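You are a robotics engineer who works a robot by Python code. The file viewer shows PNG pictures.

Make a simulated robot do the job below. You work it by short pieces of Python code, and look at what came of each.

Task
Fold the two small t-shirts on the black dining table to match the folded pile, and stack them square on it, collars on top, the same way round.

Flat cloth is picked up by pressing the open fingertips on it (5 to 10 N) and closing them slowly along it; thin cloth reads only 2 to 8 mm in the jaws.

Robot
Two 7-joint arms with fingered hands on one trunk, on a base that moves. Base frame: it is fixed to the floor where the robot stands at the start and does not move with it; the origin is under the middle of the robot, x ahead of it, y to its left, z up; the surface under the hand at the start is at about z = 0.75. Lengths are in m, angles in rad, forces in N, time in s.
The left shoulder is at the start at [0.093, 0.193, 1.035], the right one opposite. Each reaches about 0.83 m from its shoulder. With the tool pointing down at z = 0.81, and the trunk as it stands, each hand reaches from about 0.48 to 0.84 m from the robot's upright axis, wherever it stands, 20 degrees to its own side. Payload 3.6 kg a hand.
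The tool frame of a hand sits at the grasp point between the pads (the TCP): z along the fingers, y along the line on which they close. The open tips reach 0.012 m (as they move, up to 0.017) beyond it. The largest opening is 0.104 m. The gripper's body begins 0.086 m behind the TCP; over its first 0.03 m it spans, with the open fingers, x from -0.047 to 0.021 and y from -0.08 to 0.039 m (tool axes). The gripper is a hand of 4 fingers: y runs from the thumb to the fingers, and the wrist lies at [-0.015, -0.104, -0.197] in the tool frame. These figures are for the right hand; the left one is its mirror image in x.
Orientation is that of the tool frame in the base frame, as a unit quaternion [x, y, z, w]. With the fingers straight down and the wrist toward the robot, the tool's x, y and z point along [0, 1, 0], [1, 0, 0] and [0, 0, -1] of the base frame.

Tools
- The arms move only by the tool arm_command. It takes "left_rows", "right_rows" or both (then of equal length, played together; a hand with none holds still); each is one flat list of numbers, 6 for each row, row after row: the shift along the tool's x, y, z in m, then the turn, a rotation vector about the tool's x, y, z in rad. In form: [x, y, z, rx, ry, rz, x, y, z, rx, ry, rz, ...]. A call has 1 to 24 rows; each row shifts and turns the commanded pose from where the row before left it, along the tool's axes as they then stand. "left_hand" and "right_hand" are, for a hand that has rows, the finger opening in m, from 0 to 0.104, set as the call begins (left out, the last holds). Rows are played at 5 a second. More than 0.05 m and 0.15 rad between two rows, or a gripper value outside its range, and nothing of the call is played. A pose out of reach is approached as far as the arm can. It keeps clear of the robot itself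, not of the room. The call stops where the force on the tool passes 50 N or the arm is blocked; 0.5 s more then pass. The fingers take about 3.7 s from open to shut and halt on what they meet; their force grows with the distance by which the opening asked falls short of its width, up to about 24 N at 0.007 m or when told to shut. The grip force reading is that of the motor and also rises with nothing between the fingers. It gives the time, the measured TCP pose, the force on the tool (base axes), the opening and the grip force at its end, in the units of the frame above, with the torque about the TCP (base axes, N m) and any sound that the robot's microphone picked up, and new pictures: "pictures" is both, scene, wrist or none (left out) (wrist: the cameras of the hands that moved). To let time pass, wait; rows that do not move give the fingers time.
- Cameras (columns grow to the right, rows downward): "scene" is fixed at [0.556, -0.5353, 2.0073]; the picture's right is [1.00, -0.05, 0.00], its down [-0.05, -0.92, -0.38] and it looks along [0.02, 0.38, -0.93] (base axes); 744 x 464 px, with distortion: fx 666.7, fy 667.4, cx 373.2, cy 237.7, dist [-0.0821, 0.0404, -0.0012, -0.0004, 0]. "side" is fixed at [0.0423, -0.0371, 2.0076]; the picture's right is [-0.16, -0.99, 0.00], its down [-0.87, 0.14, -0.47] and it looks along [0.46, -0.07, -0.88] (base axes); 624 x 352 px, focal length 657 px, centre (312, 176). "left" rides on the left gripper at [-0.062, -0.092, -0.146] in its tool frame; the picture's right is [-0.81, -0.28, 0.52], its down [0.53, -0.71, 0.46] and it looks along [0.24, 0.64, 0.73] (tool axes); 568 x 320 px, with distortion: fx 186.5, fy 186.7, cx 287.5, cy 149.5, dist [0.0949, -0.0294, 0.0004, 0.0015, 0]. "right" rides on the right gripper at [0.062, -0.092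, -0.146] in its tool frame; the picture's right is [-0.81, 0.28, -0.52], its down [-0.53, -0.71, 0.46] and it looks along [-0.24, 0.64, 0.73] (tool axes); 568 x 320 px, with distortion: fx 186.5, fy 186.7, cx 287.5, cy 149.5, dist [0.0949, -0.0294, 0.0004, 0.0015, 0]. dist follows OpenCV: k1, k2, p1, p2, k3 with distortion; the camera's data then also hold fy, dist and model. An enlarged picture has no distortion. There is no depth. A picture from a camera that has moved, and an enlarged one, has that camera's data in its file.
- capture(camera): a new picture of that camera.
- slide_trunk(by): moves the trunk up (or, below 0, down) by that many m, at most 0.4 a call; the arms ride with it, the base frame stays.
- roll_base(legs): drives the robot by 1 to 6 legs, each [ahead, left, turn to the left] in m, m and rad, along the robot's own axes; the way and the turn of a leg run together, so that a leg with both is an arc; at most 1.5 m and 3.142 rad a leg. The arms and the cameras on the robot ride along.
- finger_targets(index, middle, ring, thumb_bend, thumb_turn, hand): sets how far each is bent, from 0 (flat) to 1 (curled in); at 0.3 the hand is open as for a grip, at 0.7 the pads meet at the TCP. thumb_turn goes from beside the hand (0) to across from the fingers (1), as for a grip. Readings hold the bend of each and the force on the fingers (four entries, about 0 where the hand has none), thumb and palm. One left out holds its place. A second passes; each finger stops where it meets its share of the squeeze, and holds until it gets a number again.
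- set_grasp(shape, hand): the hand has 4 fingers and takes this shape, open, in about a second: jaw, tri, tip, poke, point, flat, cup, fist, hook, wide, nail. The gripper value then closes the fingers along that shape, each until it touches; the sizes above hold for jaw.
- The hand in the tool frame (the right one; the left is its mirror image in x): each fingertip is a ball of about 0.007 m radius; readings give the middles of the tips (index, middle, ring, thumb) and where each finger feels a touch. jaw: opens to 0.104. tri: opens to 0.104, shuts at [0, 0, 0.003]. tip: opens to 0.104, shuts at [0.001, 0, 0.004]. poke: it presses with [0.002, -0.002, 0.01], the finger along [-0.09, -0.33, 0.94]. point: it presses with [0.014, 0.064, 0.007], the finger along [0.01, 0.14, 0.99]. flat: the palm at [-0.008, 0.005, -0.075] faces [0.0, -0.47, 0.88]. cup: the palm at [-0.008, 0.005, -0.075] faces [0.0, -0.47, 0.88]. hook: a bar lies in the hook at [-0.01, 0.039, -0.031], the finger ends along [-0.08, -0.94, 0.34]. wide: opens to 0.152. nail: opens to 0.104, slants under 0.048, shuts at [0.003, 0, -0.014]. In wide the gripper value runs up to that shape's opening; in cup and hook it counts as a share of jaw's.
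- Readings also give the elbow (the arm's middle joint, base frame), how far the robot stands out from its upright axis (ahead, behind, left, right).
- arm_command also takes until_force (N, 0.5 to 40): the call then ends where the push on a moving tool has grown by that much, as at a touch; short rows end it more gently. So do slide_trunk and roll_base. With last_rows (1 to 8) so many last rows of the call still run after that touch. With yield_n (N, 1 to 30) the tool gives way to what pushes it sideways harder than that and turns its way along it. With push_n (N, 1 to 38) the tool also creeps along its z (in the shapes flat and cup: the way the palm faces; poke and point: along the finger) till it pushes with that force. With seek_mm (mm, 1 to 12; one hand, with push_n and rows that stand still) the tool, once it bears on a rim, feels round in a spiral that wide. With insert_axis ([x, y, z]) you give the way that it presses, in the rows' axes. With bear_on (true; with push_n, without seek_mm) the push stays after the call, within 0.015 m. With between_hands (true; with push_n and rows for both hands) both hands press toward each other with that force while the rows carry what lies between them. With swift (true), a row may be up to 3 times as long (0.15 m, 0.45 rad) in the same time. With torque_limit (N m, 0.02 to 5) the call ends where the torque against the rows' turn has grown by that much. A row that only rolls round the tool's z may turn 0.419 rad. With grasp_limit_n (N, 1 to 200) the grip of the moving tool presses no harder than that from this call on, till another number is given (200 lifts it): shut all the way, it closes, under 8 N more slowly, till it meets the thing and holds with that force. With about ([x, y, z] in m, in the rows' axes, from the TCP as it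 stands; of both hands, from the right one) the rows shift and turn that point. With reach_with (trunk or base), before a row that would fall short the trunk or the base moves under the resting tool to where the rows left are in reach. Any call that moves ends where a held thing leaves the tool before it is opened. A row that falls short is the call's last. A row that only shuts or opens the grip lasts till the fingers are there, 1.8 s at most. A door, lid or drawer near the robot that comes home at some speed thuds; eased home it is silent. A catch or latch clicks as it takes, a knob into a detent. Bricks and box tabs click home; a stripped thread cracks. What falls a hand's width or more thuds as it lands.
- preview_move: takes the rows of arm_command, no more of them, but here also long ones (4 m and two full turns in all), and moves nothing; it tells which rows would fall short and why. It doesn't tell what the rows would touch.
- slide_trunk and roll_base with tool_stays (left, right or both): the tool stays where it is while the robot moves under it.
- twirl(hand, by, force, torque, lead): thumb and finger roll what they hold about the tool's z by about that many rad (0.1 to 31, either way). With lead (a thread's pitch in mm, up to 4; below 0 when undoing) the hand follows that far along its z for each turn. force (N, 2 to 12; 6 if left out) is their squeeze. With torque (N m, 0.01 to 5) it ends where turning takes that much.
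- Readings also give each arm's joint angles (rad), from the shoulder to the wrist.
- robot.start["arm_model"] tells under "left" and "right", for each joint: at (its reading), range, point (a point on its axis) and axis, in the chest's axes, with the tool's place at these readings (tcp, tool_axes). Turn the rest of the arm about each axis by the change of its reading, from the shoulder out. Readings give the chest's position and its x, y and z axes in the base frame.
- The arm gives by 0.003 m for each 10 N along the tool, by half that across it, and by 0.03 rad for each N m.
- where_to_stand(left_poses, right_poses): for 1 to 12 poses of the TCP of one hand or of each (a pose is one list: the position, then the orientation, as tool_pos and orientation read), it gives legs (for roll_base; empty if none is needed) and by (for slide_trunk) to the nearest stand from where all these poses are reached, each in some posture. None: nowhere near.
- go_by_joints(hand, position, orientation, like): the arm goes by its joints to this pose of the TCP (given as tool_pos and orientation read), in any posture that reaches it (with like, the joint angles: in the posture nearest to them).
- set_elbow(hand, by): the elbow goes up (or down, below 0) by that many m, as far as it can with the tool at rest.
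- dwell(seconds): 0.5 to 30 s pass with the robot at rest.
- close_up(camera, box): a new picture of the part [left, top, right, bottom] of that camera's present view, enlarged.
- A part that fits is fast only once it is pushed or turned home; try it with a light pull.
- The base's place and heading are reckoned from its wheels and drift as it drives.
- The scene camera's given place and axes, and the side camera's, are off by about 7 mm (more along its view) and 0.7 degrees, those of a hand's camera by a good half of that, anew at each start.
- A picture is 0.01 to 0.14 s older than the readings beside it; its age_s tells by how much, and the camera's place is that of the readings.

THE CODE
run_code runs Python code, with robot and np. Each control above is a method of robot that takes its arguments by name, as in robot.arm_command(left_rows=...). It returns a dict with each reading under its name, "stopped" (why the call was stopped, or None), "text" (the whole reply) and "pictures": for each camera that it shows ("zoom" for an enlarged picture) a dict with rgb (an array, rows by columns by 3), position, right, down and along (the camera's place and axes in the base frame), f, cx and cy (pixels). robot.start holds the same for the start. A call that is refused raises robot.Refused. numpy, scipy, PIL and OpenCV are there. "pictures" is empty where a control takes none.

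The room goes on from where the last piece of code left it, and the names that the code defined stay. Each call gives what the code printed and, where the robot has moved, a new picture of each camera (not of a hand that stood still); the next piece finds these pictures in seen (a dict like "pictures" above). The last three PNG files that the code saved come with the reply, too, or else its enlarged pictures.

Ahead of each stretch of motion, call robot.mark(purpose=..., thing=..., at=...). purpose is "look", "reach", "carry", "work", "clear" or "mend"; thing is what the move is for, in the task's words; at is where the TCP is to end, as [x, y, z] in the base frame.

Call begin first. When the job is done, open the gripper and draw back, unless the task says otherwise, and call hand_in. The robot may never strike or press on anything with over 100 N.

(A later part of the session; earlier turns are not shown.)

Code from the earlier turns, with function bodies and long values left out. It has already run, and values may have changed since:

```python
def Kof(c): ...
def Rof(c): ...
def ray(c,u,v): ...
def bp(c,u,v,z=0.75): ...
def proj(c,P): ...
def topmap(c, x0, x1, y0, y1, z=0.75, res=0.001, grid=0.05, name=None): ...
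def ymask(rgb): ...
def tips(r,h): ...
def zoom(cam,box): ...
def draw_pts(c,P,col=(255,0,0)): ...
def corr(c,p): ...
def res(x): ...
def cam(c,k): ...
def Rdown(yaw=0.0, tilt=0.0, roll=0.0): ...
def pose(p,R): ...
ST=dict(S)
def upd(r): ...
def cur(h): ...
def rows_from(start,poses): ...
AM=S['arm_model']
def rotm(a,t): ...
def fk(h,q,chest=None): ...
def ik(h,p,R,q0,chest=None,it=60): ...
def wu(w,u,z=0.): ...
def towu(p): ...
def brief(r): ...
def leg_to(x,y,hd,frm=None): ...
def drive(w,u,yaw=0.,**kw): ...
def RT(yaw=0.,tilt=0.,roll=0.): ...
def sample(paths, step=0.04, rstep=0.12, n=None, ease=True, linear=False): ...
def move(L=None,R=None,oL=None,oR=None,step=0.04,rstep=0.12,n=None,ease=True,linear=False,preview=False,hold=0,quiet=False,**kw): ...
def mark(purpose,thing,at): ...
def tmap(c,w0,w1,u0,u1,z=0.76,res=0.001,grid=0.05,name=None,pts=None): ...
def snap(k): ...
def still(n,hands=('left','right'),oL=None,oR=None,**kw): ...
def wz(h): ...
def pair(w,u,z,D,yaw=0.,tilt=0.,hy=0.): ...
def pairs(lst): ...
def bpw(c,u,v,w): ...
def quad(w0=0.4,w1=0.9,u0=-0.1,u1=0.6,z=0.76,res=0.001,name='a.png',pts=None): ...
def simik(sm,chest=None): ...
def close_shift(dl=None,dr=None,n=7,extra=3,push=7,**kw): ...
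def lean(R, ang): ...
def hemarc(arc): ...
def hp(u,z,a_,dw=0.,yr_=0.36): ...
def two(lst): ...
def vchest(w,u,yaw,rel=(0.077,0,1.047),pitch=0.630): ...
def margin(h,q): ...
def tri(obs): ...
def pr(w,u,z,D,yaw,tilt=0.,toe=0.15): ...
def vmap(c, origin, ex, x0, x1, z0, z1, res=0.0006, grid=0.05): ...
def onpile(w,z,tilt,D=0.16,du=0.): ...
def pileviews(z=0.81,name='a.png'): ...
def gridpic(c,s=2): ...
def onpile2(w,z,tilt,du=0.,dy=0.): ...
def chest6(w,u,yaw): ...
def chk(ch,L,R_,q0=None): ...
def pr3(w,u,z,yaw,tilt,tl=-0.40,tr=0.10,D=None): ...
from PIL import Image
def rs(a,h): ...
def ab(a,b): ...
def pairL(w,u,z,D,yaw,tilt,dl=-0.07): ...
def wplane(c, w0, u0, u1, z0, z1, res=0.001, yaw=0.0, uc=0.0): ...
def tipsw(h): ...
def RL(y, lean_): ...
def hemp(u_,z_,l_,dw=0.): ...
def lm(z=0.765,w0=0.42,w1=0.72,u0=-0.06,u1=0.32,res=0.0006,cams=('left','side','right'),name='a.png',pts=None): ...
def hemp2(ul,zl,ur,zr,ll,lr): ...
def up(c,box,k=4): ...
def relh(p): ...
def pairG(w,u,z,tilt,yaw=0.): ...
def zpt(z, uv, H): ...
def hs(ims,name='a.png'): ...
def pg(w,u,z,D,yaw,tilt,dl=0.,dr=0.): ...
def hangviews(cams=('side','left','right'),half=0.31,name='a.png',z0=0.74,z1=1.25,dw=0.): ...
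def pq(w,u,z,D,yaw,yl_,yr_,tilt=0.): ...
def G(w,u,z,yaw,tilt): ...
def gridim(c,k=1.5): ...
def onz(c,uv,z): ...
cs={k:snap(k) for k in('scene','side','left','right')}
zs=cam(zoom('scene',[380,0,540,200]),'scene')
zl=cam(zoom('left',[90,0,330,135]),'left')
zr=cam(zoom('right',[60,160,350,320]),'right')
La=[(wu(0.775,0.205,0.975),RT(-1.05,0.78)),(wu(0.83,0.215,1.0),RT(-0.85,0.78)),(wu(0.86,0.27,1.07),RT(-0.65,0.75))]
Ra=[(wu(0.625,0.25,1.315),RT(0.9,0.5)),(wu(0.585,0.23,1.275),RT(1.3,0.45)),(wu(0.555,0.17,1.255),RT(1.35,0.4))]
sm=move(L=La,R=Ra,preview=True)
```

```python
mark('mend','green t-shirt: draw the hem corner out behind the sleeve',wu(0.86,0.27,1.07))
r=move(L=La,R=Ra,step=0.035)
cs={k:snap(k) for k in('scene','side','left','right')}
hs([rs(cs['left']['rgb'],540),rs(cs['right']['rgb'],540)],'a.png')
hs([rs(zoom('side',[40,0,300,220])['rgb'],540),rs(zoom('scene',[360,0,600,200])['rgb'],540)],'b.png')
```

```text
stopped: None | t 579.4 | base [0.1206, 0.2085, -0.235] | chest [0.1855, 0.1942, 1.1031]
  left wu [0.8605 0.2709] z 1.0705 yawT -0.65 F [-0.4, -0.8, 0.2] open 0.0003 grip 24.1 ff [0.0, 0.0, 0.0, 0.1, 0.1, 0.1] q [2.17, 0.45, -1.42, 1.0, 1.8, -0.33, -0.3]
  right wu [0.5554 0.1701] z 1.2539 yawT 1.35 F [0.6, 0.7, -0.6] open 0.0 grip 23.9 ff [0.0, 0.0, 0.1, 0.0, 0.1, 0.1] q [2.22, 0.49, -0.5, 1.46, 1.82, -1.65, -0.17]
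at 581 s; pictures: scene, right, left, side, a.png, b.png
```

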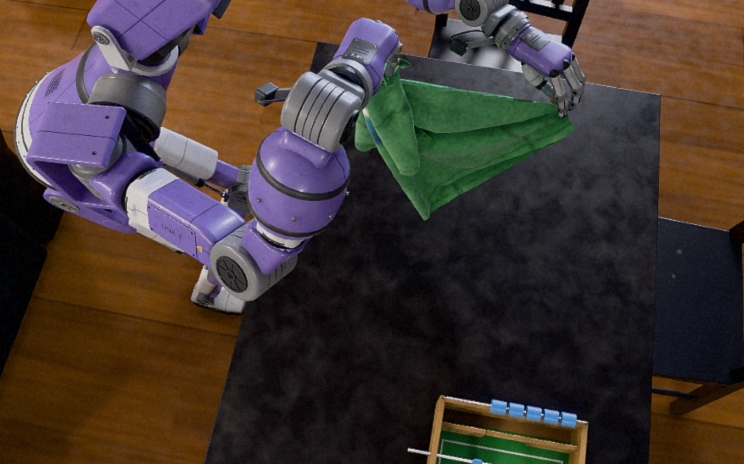

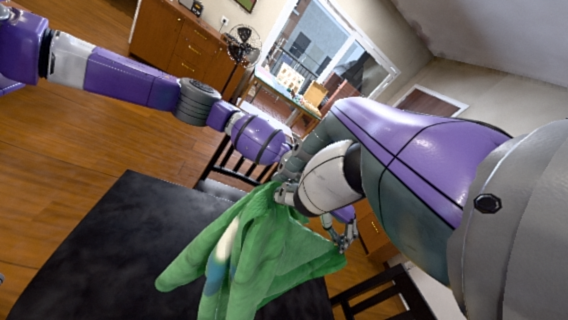

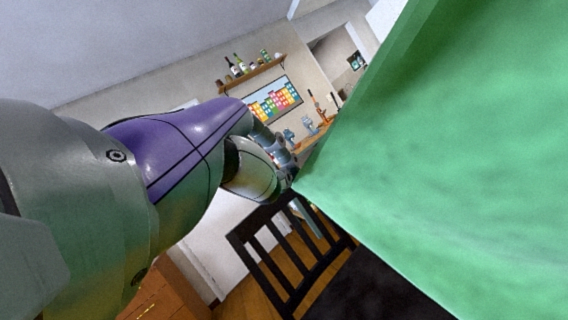

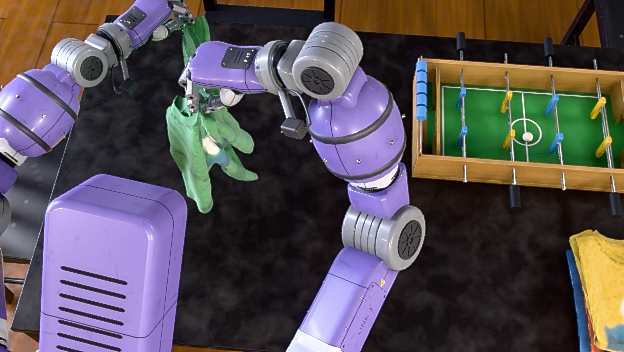

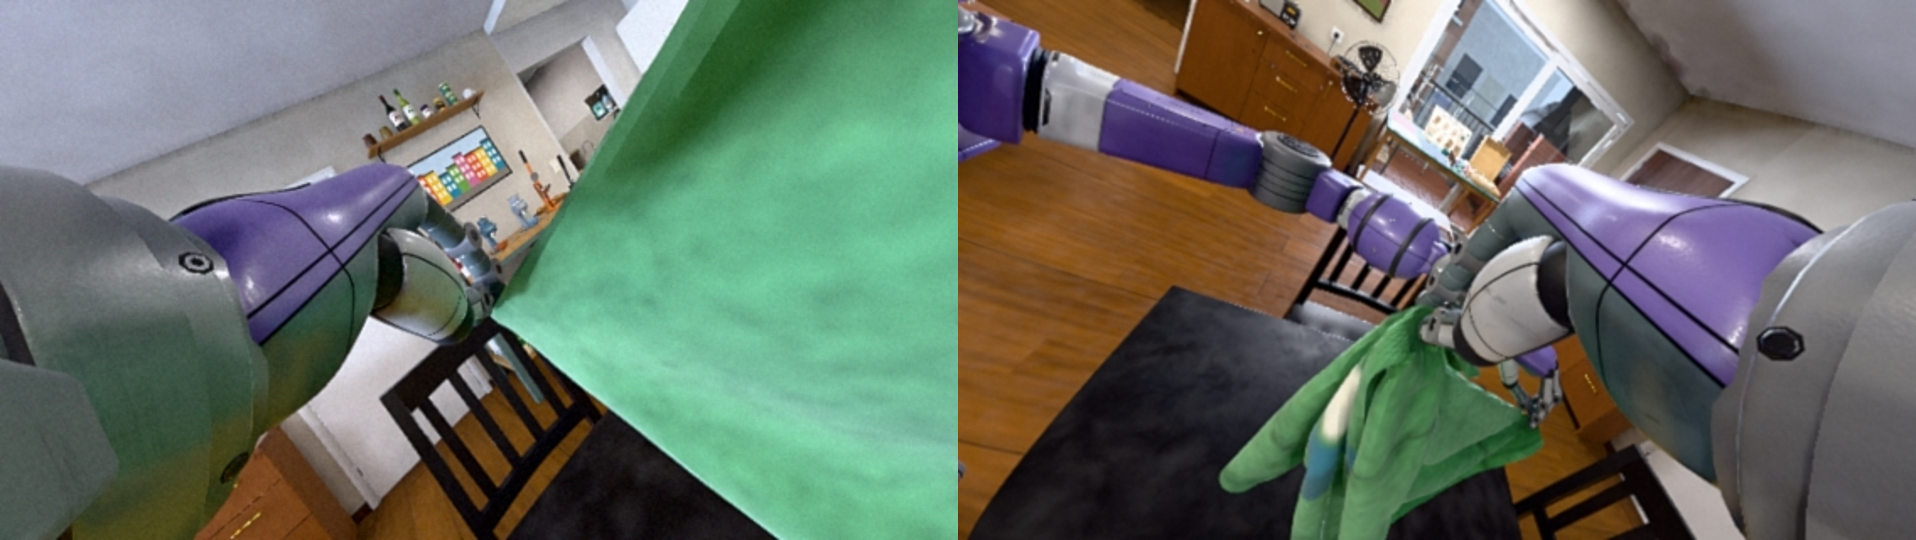

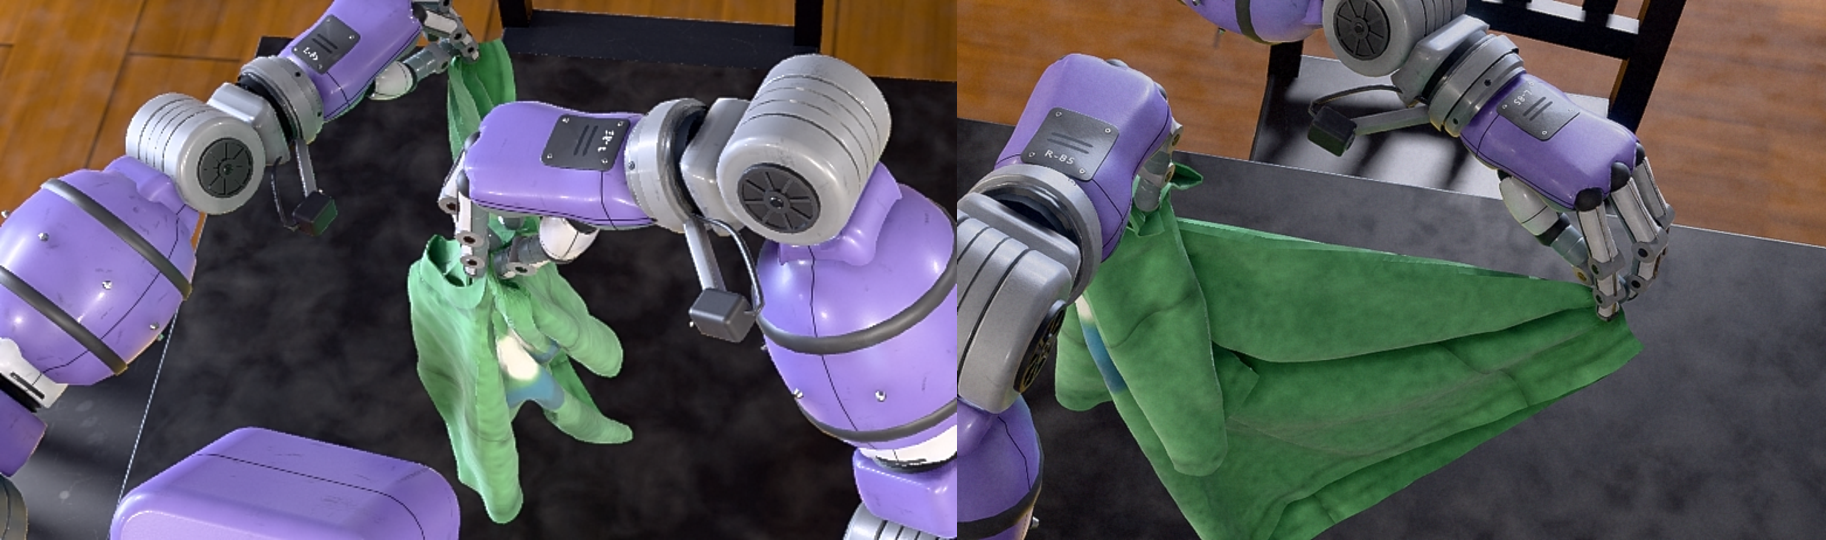

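```python
La=[(wu(0.86,0.35,1.16),RT(-0.5,0.7)),(wu(0.84,0.435,1.19),RT(-0.35,0.62)),(wu(0.81,0.448,1.175),RT(-0.25,0.58))]
Ra=[(wu(0.60,0.085,1.21),RT(1.15,0.42)),(wu(0.715,0.075,1.18),RT(0.85,0.5)),(wu(0.83,0.065,1.16),RT(0.6,0.6))]
sm=move(L=La,R=Ra,preview=True)
print([float(round(np.linalg.norm(a[0]-b[0]),3)) for a,b in zip(sm['left'],sm['right'])])
mark('mend','green t-shirt: hang it level',wu(0.81,0.448,1.175))
r=move(L=La,R=Ra,step=0.035)
hangviews(half=0.31,z0=0.72,z1=1.22)
```

```text
N 11 ['every row is in reach']
[0.364, 0.362, 0.368, 0.377, 0.379, 0.38, 0.381, 0.381, 0.382, 0.383, 0.384]
stopped: None | t 584.3 | base [0.1206, 0.2085, -0.235] | chest [0.1853, 0.1941, 1.1035]
  left wu [0.8111 0.4476] z 1.1747 yawT -0.25 F [0.3, -0.7, -0.1] open 0.0003 grip 24.3 ff [0.0, 0.1, 0.1, 0.0, 0.0, 0.0] q [2.6, 0.76, -1.7, 1.26, 1.43, -0.67, 0.41]
  right wu [0.8297 0.0658] z 1.1602 yawT 0.61 F [0.1, 1.3, 0.0] open 0.0 grip 24.4 ff [0.1, 0.0, 0.0, 0.0, 0.1, 0.1] q [2.09, 0.45, -0.58, 0.94, 1.27, -1.09, -0.37]
at 586 s; pictures: scene, right, left, side, a.png
```

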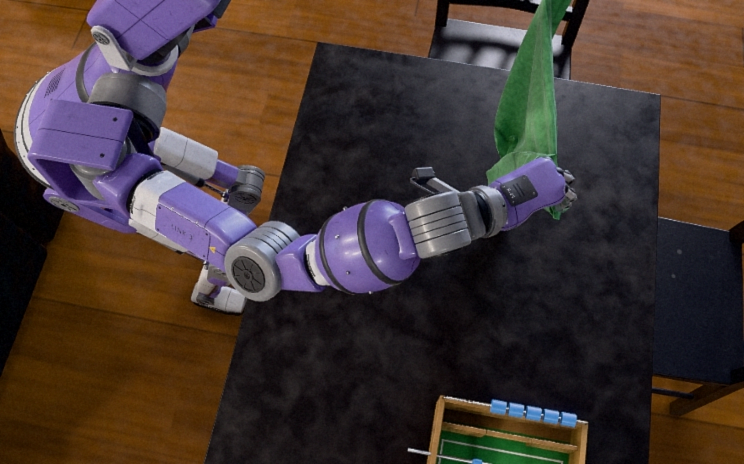

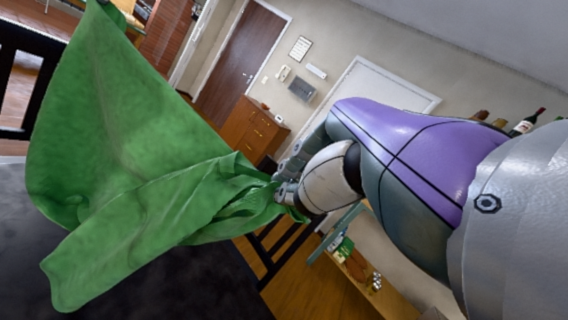

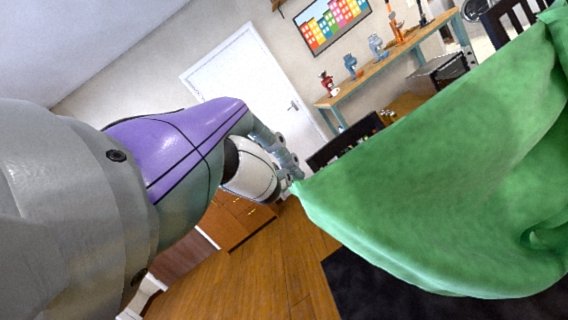

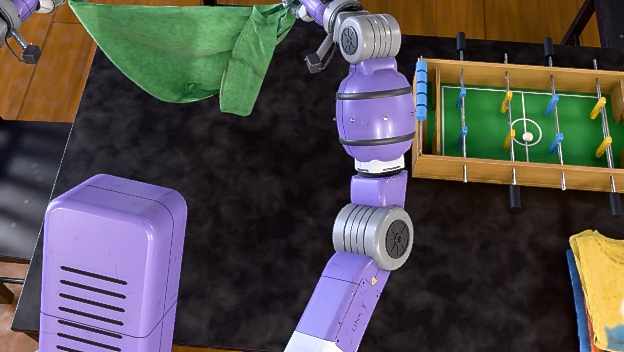

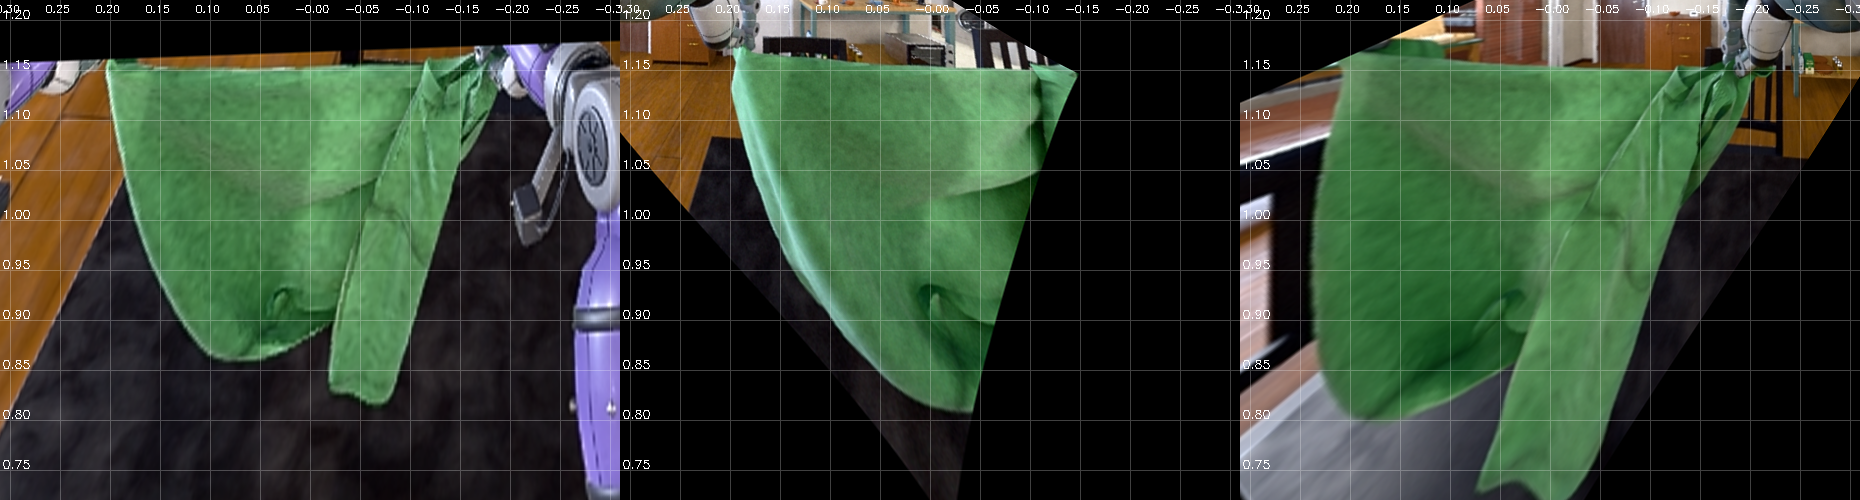

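```python
Image.fromarray(rs(zoom('left',[290,0,568,320])['rgb'],700)).save('a.png')
Image.fromarray(np.vstack([rs(zoom('side',[60,0,320,130])['rgb'],700)])).save('b.png')
hs([rs(zoom('scene',[470,0,600,230])['rgb'],560),rs(zoom('right',[0,0,330,320])['rgb'],560)],'c.png')
```

```text
at 586 s; pictures: a.png, b.png, c.png
```

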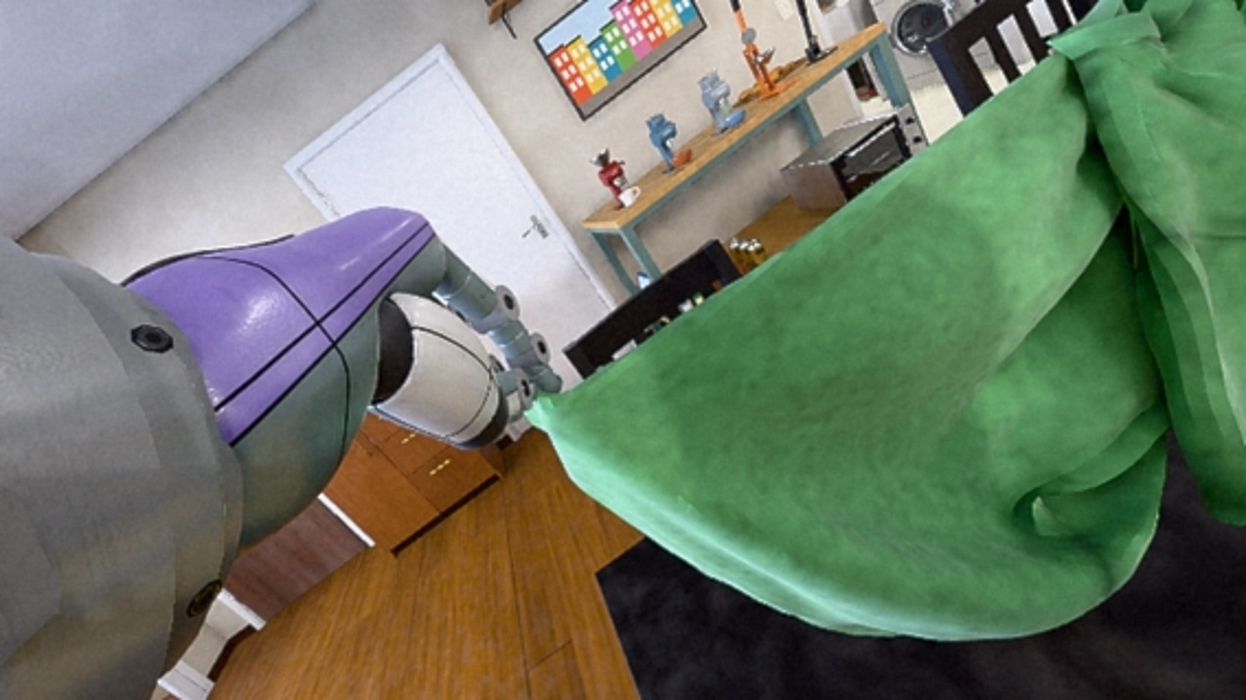

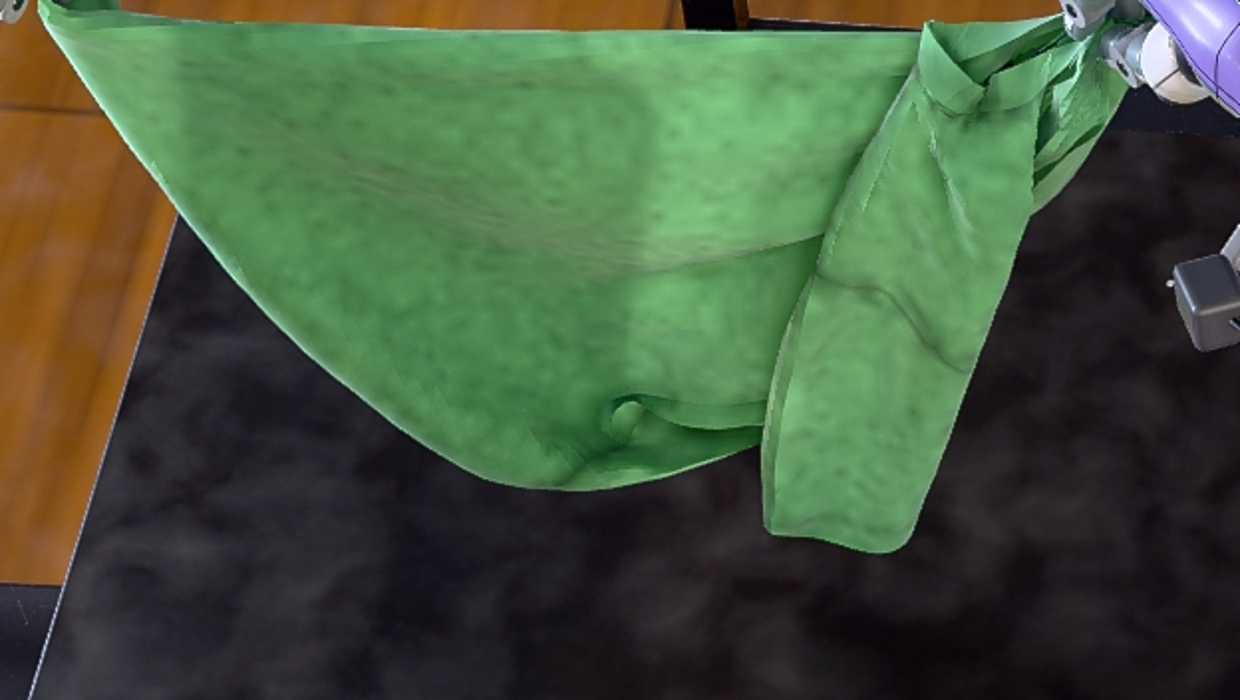

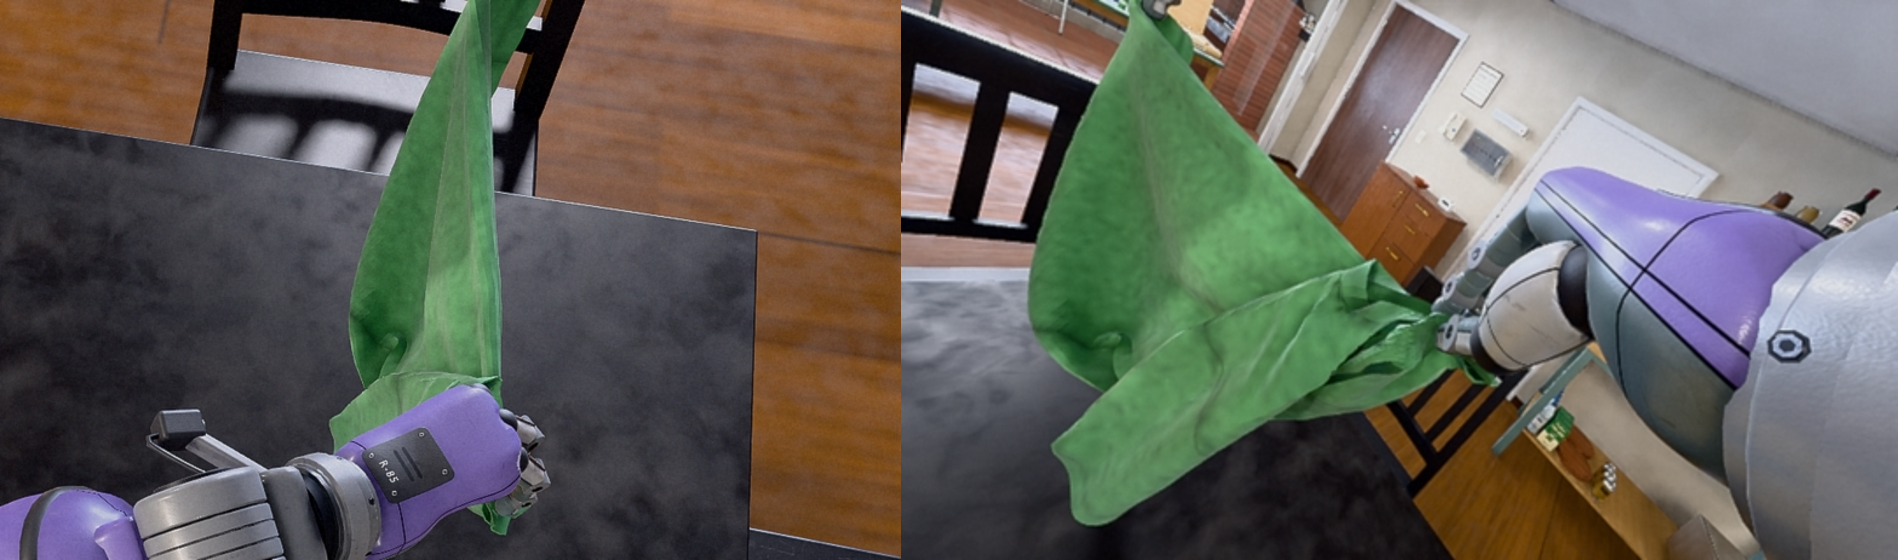

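```python
ch=chest6(0.07,0.235,0)
print([j['range'] for j in robot.start['arm_model']['right']['joints']] if 'joints' in robot.start['arm_model']['right'] else robot.start['arm_model']['right'].keys())
def best(h,p,R,seeds):
    b=None
    for q0 in seeds:
        q,e,er=ik(h,p,R,q0,ch,it=50)
        if e<0.002 and er<0.02:
            m=margin(h,q)
            if b is None or m>b[0]: b=(m,q)
    return b
seeds=[ST['right_joint angles'],[2.22,0.49,-0.5,1.46,1.82,-1.65,-0.17]]
for P in[(0.78,0.10,1.08),(0.70,0.12,1.08),(0.62,0.12,0.93),(0.52,0.12,0.79)]:
    for tilt in(0.0,0.4):
        s=''
        for yaw in(1.4,1.7,2.0,2.3,2.6):
            b=best('right',wu(*P),RT(yaw,tilt),seeds); s+=' %s'%('%.2f'%b[0] if b else ' -- ')
        print(P,tilt,s)
```

```text
dict_keys(['at', 'range', 'point', 'axis', 'slides', 'tcp', 'tool_axes'])
(0.78, 0.1, 1.08) 0.0   --   --   --   --   -- 
(0.78, 0.1, 1.08) 0.4   --   --   --   --   -- 
(0.7, 0.12, 1.08) 0.0  0.37 0.12  --   --   -- 
(0.7, 0.12, 1.08) 0.4  0.49 0.12  --   --   -- 
(0.62, 0.12, 0.93) 0.0  0.63 0.52 0.39 0.26 0.12
(0.62, 0.12, 0.93) 0.4  0.69 0.48 0.26  --   -- 
(0.52, 0.12, 0.79) 0.0  0.54 0.67 0.61 0.52 0.43
(0.52, 0.12, 0.79) 0.4  0.62 0.66 0.48 0.33 0.17
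at 586 s; pictures: none, as the robot has not moved
```

```python
La=[(wu(0.785,0.455,1.225),RT(-0.3,0.6)),(wu(0.755,0.445,1.265),RT(-0.35,0.6))]
Ra=[(wu(0.745,0.095,1.125),RT(1.15,0.45)),(wu(0.665,0.115,1.095),RT(1.75,0.25))]
sm=move(L=La,R=Ra,preview=True)
print([float(round(np.linalg.norm(a[0]-b[0]),3)) for a,b in zip(sm['left'],sm['right'])])
mark('mend','green t-shirt: untwist the collar so the sleeve hangs flat',wu(0.665,0.115,1.095))
r=move(L=La,R=Ra,step=0.035)
hangviews(half=0.31,z0=0.72,z1=1.30)
```

```text
N 12 ['every row is in reach']
[0.381, 0.378, 0.377, 0.376, 0.376, 0.376, 0.376, 0.377, 0.378, 0.38, 0.381, 0.382]
stopped: None | t 588.4 | base [0.1206, 0.2085, -0.235] | chest [0.1851, 0.1942, 1.1041]
  left wu [0.754 0.445] z 1.2647 yawT -0.35 F [-1.0, -1.0, -0.6] open 0.0003 grip 24.0 ff [0.0, 0.1, 0.0, 0.1, 0.0, 0.0] q [2.7, 0.81, -1.52, 1.28, 1.59, -0.88, 0.23]
  right wu [0.6654 0.1146] z 1.0941 yawT 1.75 F [1.2, 1.4, 0.4] open 0.0 grip 23.6 ff [0.0, 0.0, 0.0, 0.1, 0.1, 0.0] q [2.16, 0.32, -0.6, 0.69, 1.73, -1.96, -1.14]
at 589 s; pictures: scene, right, left, side, a.png
```

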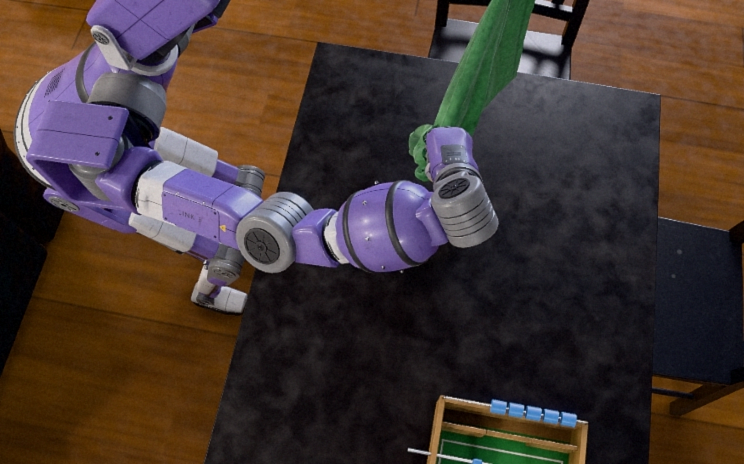

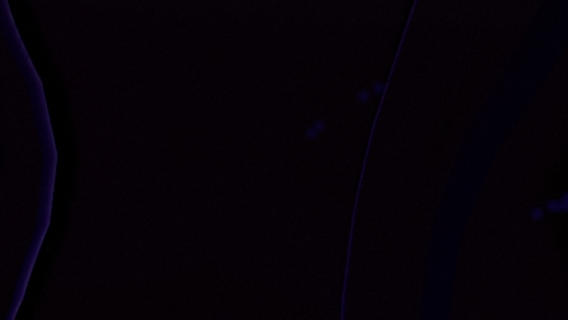

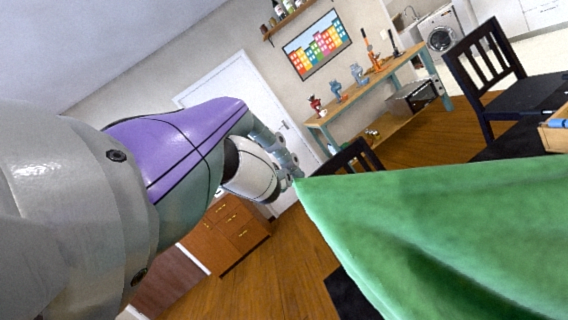

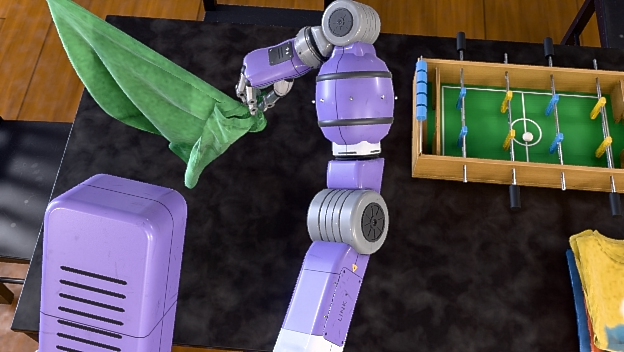

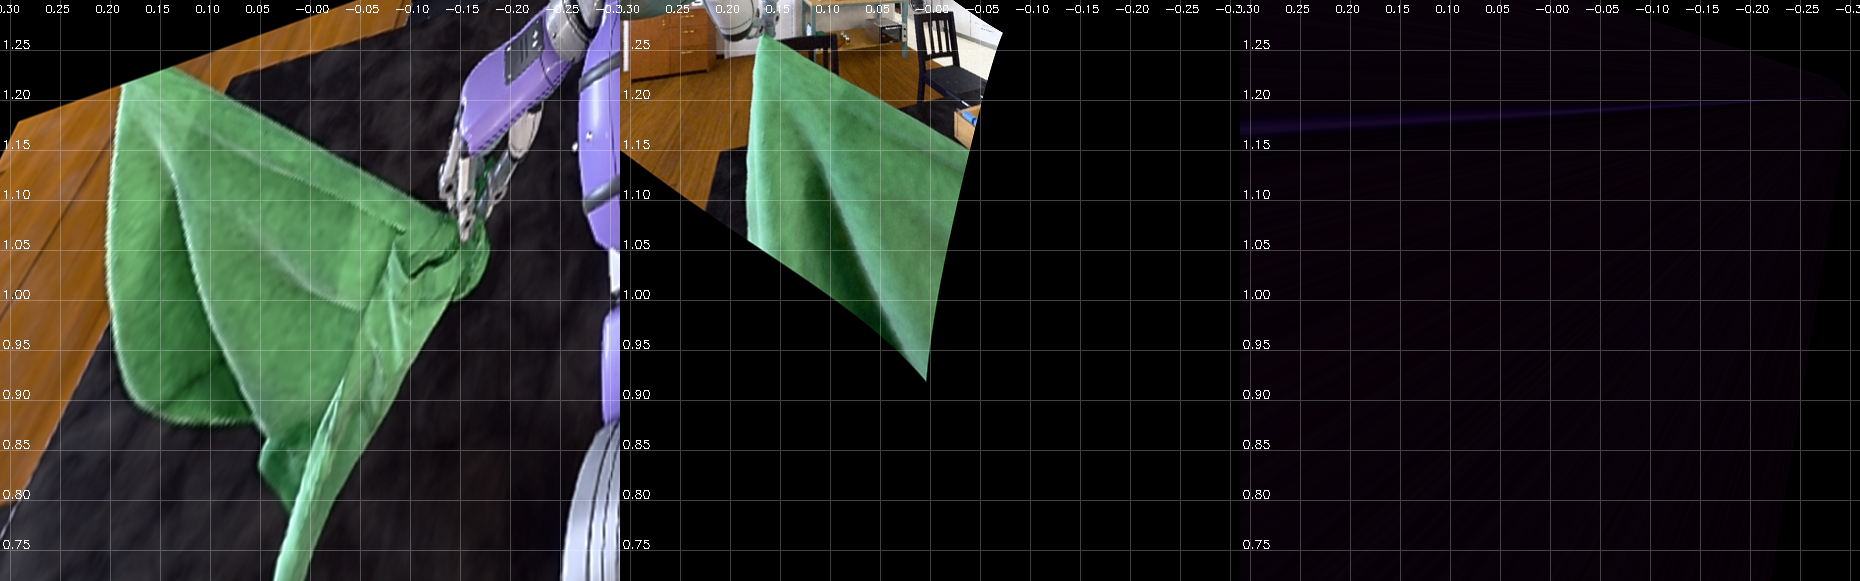

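```python
Image.fromarray(rs(zoom('side',[40,0,300,200])['rgb'],900)).save('a.png')
Image.fromarray(rs(zoom('scene',[380,0,560,250])['rgb'],900)).save('b.png')
print(AM['right']['range'], ST['right_ft_torque'])
```

```text
[[-1.15192, 2.96706], [-0.40143, 2.56563], [-2.56563, 2.56563], [0.03491, 2.51327], [-2.86234, 2.86234], [-2.00713, 2.00713], [-3.00197, 3.00197]] [-0.04, 0.06, 0.04]
at 589 s; pictures: a.png, b.png
```

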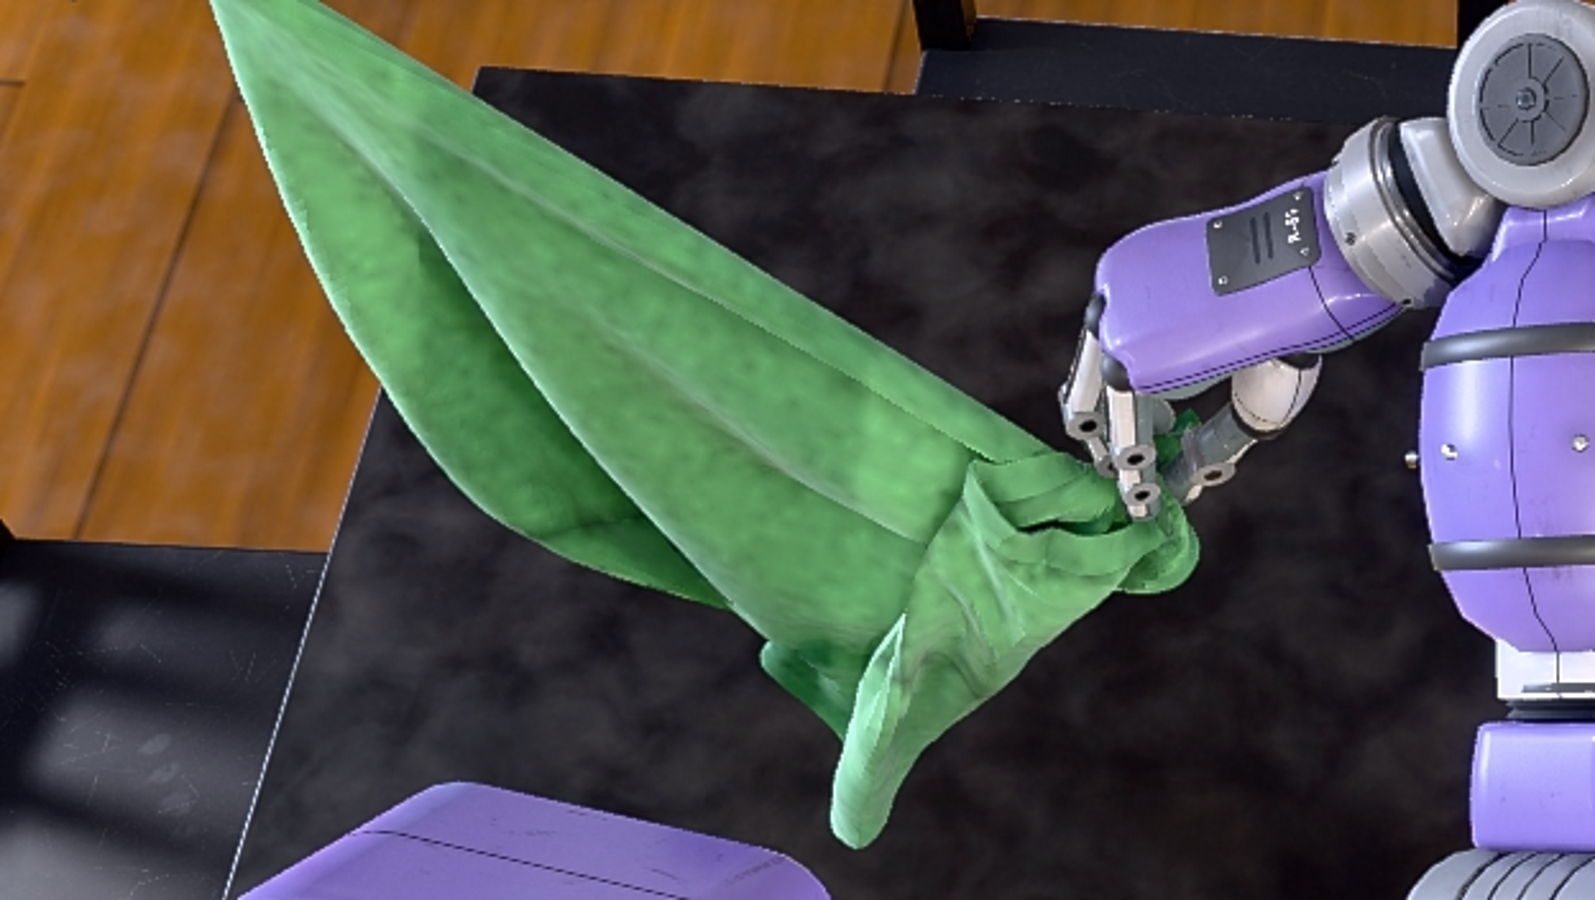

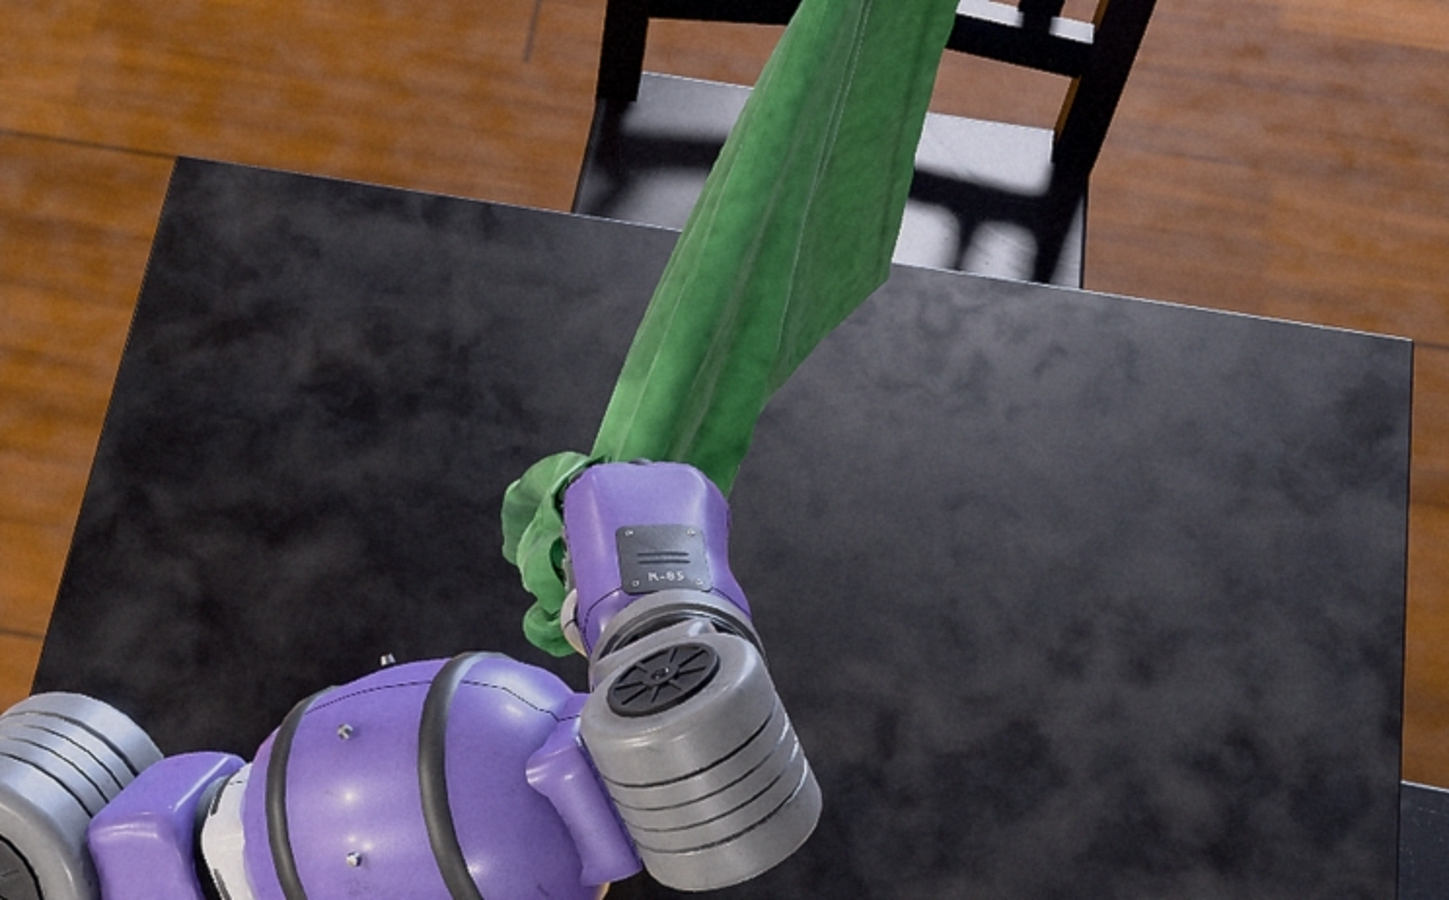

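```python
seeds=[ST['right_joint angles'],[2.22,0.49,-0.5,1.46,1.82,-1.65,-0.17],[1.7,0.55,-0.81,1.51,1.44,-0.62,-0.3]]
for P in[(0.76,0.14,1.06),(0.72,0.16,1.04),(0.68,0.16,1.0),(0.64,0.16,0.95),(0.58,0.16,0.87),(0.50,0.14,0.79)]:
    for tilt in(0.0,0.35):
        s=''
        for yaw in(1.2,1.5,1.8,2.1,2.4,2.7,3.0):
            b=best('right',wu(*P),RT(yaw,tilt),seeds); s+=' %s'%('%.2f'%b[0] if b else ' -- ')
        print(P,tilt,s)
```

```text
(0.76, 0.14, 1.06) 0.0   --   --   --   --   --   --   -- 
(0.76, 0.14, 1.06) 0.35  0.62  --   --   --   --   --   -- 
(0.72, 0.16, 1.04) 0.0  0.54 0.37  --   --   --   --   -- 
(0.72, 0.16, 1.04) 0.35  0.72 0.46  --   --   --   --   -- 
(0.68, 0.16, 1.0) 0.0  0.63 0.50 0.34 0.08  --   --   -- 
(0.68, 0.16, 1.0) 0.35  0.81 0.57 0.30  --   --   --   -- 
(0.64, 0.16, 0.95) 0.0  0.71 0.61 0.47 0.32 0.15  --   -- 
(0.64, 0.16, 0.95) 0.35  0.83 0.67 0.43 0.17  --   --   -- 
(0.58, 0.16, 0.87) 0.0  0.65 0.75 0.62 0.50 0.37 0.26 0.16
(0.58, 0.16, 0.87) 0.35  0.58 0.81 0.57 0.37 0.17  --   -- 
(0.5, 0.14, 0.79) 0.0  0.37 0.50 0.63 0.64 0.53 0.44 0.36
(0.5, 0.14, 0.79) 0.35  0.39 0.58 0.71 0.51 0.36 0.22 0.10
at 589 s; pictures: none, as the robot has not moved
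```

```python
cs={k:snap(k) for k in('scene','side','left')}
c=cs['side']; d=ray(c,190,187); p0=np.array(c['position'])
for z_ in(0.78,0.80,0.82,0.85,0.88):
    q=p0+d*(z_-p0[2])/d[2]; print(z_,towu(q).round(3),np.linalg.norm(q-cur('right')[0]).round(3),proj(cs['scene'],q)[0].round(0))
c=cs['scene']; d=ray(c,518,74); p0=np.array(c['position'])
for z_ in(0.9,0.93,0.96,1.0):
    q=p0+d*(z_-p0[2])/d[2]; print(z_,towu(q).round(3),np.linalg.norm(q-cur('left')[0]).round(3),proj(cs['side'],q)[0].round(0))
```

```text
0.78 [0.661 0.285] 0.357 [434. 170.]
0.8 [0.651 0.28 ] 0.338 [430. 166.]
0.82 [0.641 0.275] 0.318 [426. 163.]
0.85 [0.626 0.267] 0.291 [419. 158.]
0.88 [0.611 0.26 ] 0.264 [411. 152.]
0.9 [0.795 0.466] 0.368 [104.  96.]
0.93 [0.791 0.443] 0.337 [111.  89.]
0.96 [0.788 0.42 ] 0.308 [118.  82.]
1.0 [0.783 0.389] 0.272 [128.  73.]
at 589 s; pictures: none, as the robot has not moved
```

```python
mark('mend','green t-shirt: carry it out over the table',wu(0.735,0.02,1.094))
r=drive(0.14,0.14,0.)
La=[(wu(0.83,0.392,1.115),RT(-0.35,0.45)),(wu(0.80,0.43,1.04),RT(-0.35,0.36)),(wu(0.72,0.472,0.965),RT(-0.35,0.25))]
Ra=[(wu(0.74,0.03,1.07),RT(1.7,0.15)),(wu(0.725,0.06,1.005),RT(1.85,0.08)),(wu(0.68,0.10,0.94),RT(2.1,0.03))]
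sm=move(L=La,R=Ra,preview=True)
print([float(round(np.linalg.norm(a[0]-b[0]),3)) for a,b in zip(sm['left'],sm['right'])])
```

```text
stopped: None | t 591.6 | base [0.1686, 0.1012, -0.249] | chest [0.2331, 0.0866, 1.1041]
  left wu [0.8279 0.348 ] z 1.265 yawT -0.36 F [-0.3, -1.0, -0.7] open 0.0003 grip 23.9 ff [0.1, 0.0, 0.0, 0.0, 0.0, 0.0] q [2.7, 0.81, -1.52, 1.28, 1.59, -0.88, 0.23]
  right wu [0.7371 0.0184] z 1.0944 yawT 1.74 F [0.8, 1.8, 0.2] open 0.0 grip 24.4 ff [0.0, 0.0, 0.0, 0.0, 0.1, 0.1] q [2.16, 0.32, -0.6, 0.7, 1.73, -1.95, -1.14]
N 11 ['every row is in reach']
[0.376, 0.371, 0.371, 0.373, 0.377, 0.379, 0.379, 0.379, 0.378, 0.376, 0.375]
at 593 s; pictures: scene, right, left, side
```

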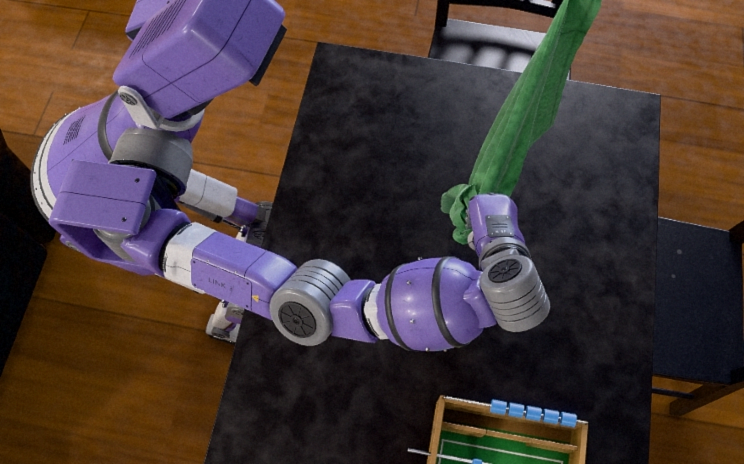

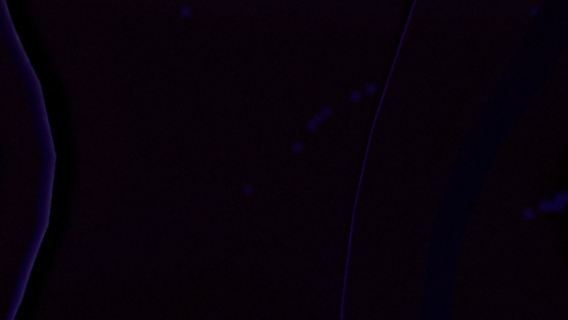

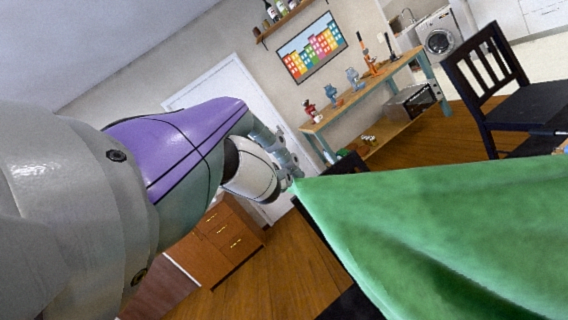

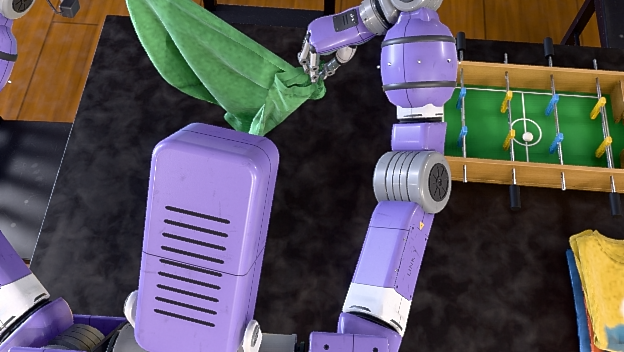

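```python
Ra=[(wu(0.737,0.03,1.07),RT(1.6,0.12)),(wu(0.72,0.06,1.005),RT(1.75,0.06)),(wu(0.675,0.10,0.94),RT(2.0,0.0))]
mark('mend','green t-shirt: lay it face up',wu(0.675,0.10,0.94))
r=move(L=La,R=Ra,step=0.033)
quad(0.45,0.95,-0.08,0.58,z=0.762,res=0.001)
```

```text
stopped: None | t 596.6 | base [0.1686, 0.1011, -0.249] | chest [0.2329, 0.0866, 1.1046]
  left wu [0.7191 0.4715] z 0.9648 yawT -0.34 F [-0.4, -0.5, -0.2] open 0.0003 grip 23.6 ff [0.0, 0.0, 0.0, 0.0, 0.0, 0.0] q [2.35, 1.38, -1.69, 1.82, 1.52, -0.74, 0.14]
  right wu [0.6743 0.0998] z 0.9396 yawT 2.00 F [0.6, 1.2, -0.1] open 0.0 grip 23.9 ff [0.0, 0.0, 0.0, 0.1, 0.0, 0.1] q [1.83, 0.34, -0.82, 1.28, 1.68, -1.8, -1.08]
at 597 s; pictures: scene, right, left, side, a.png
```

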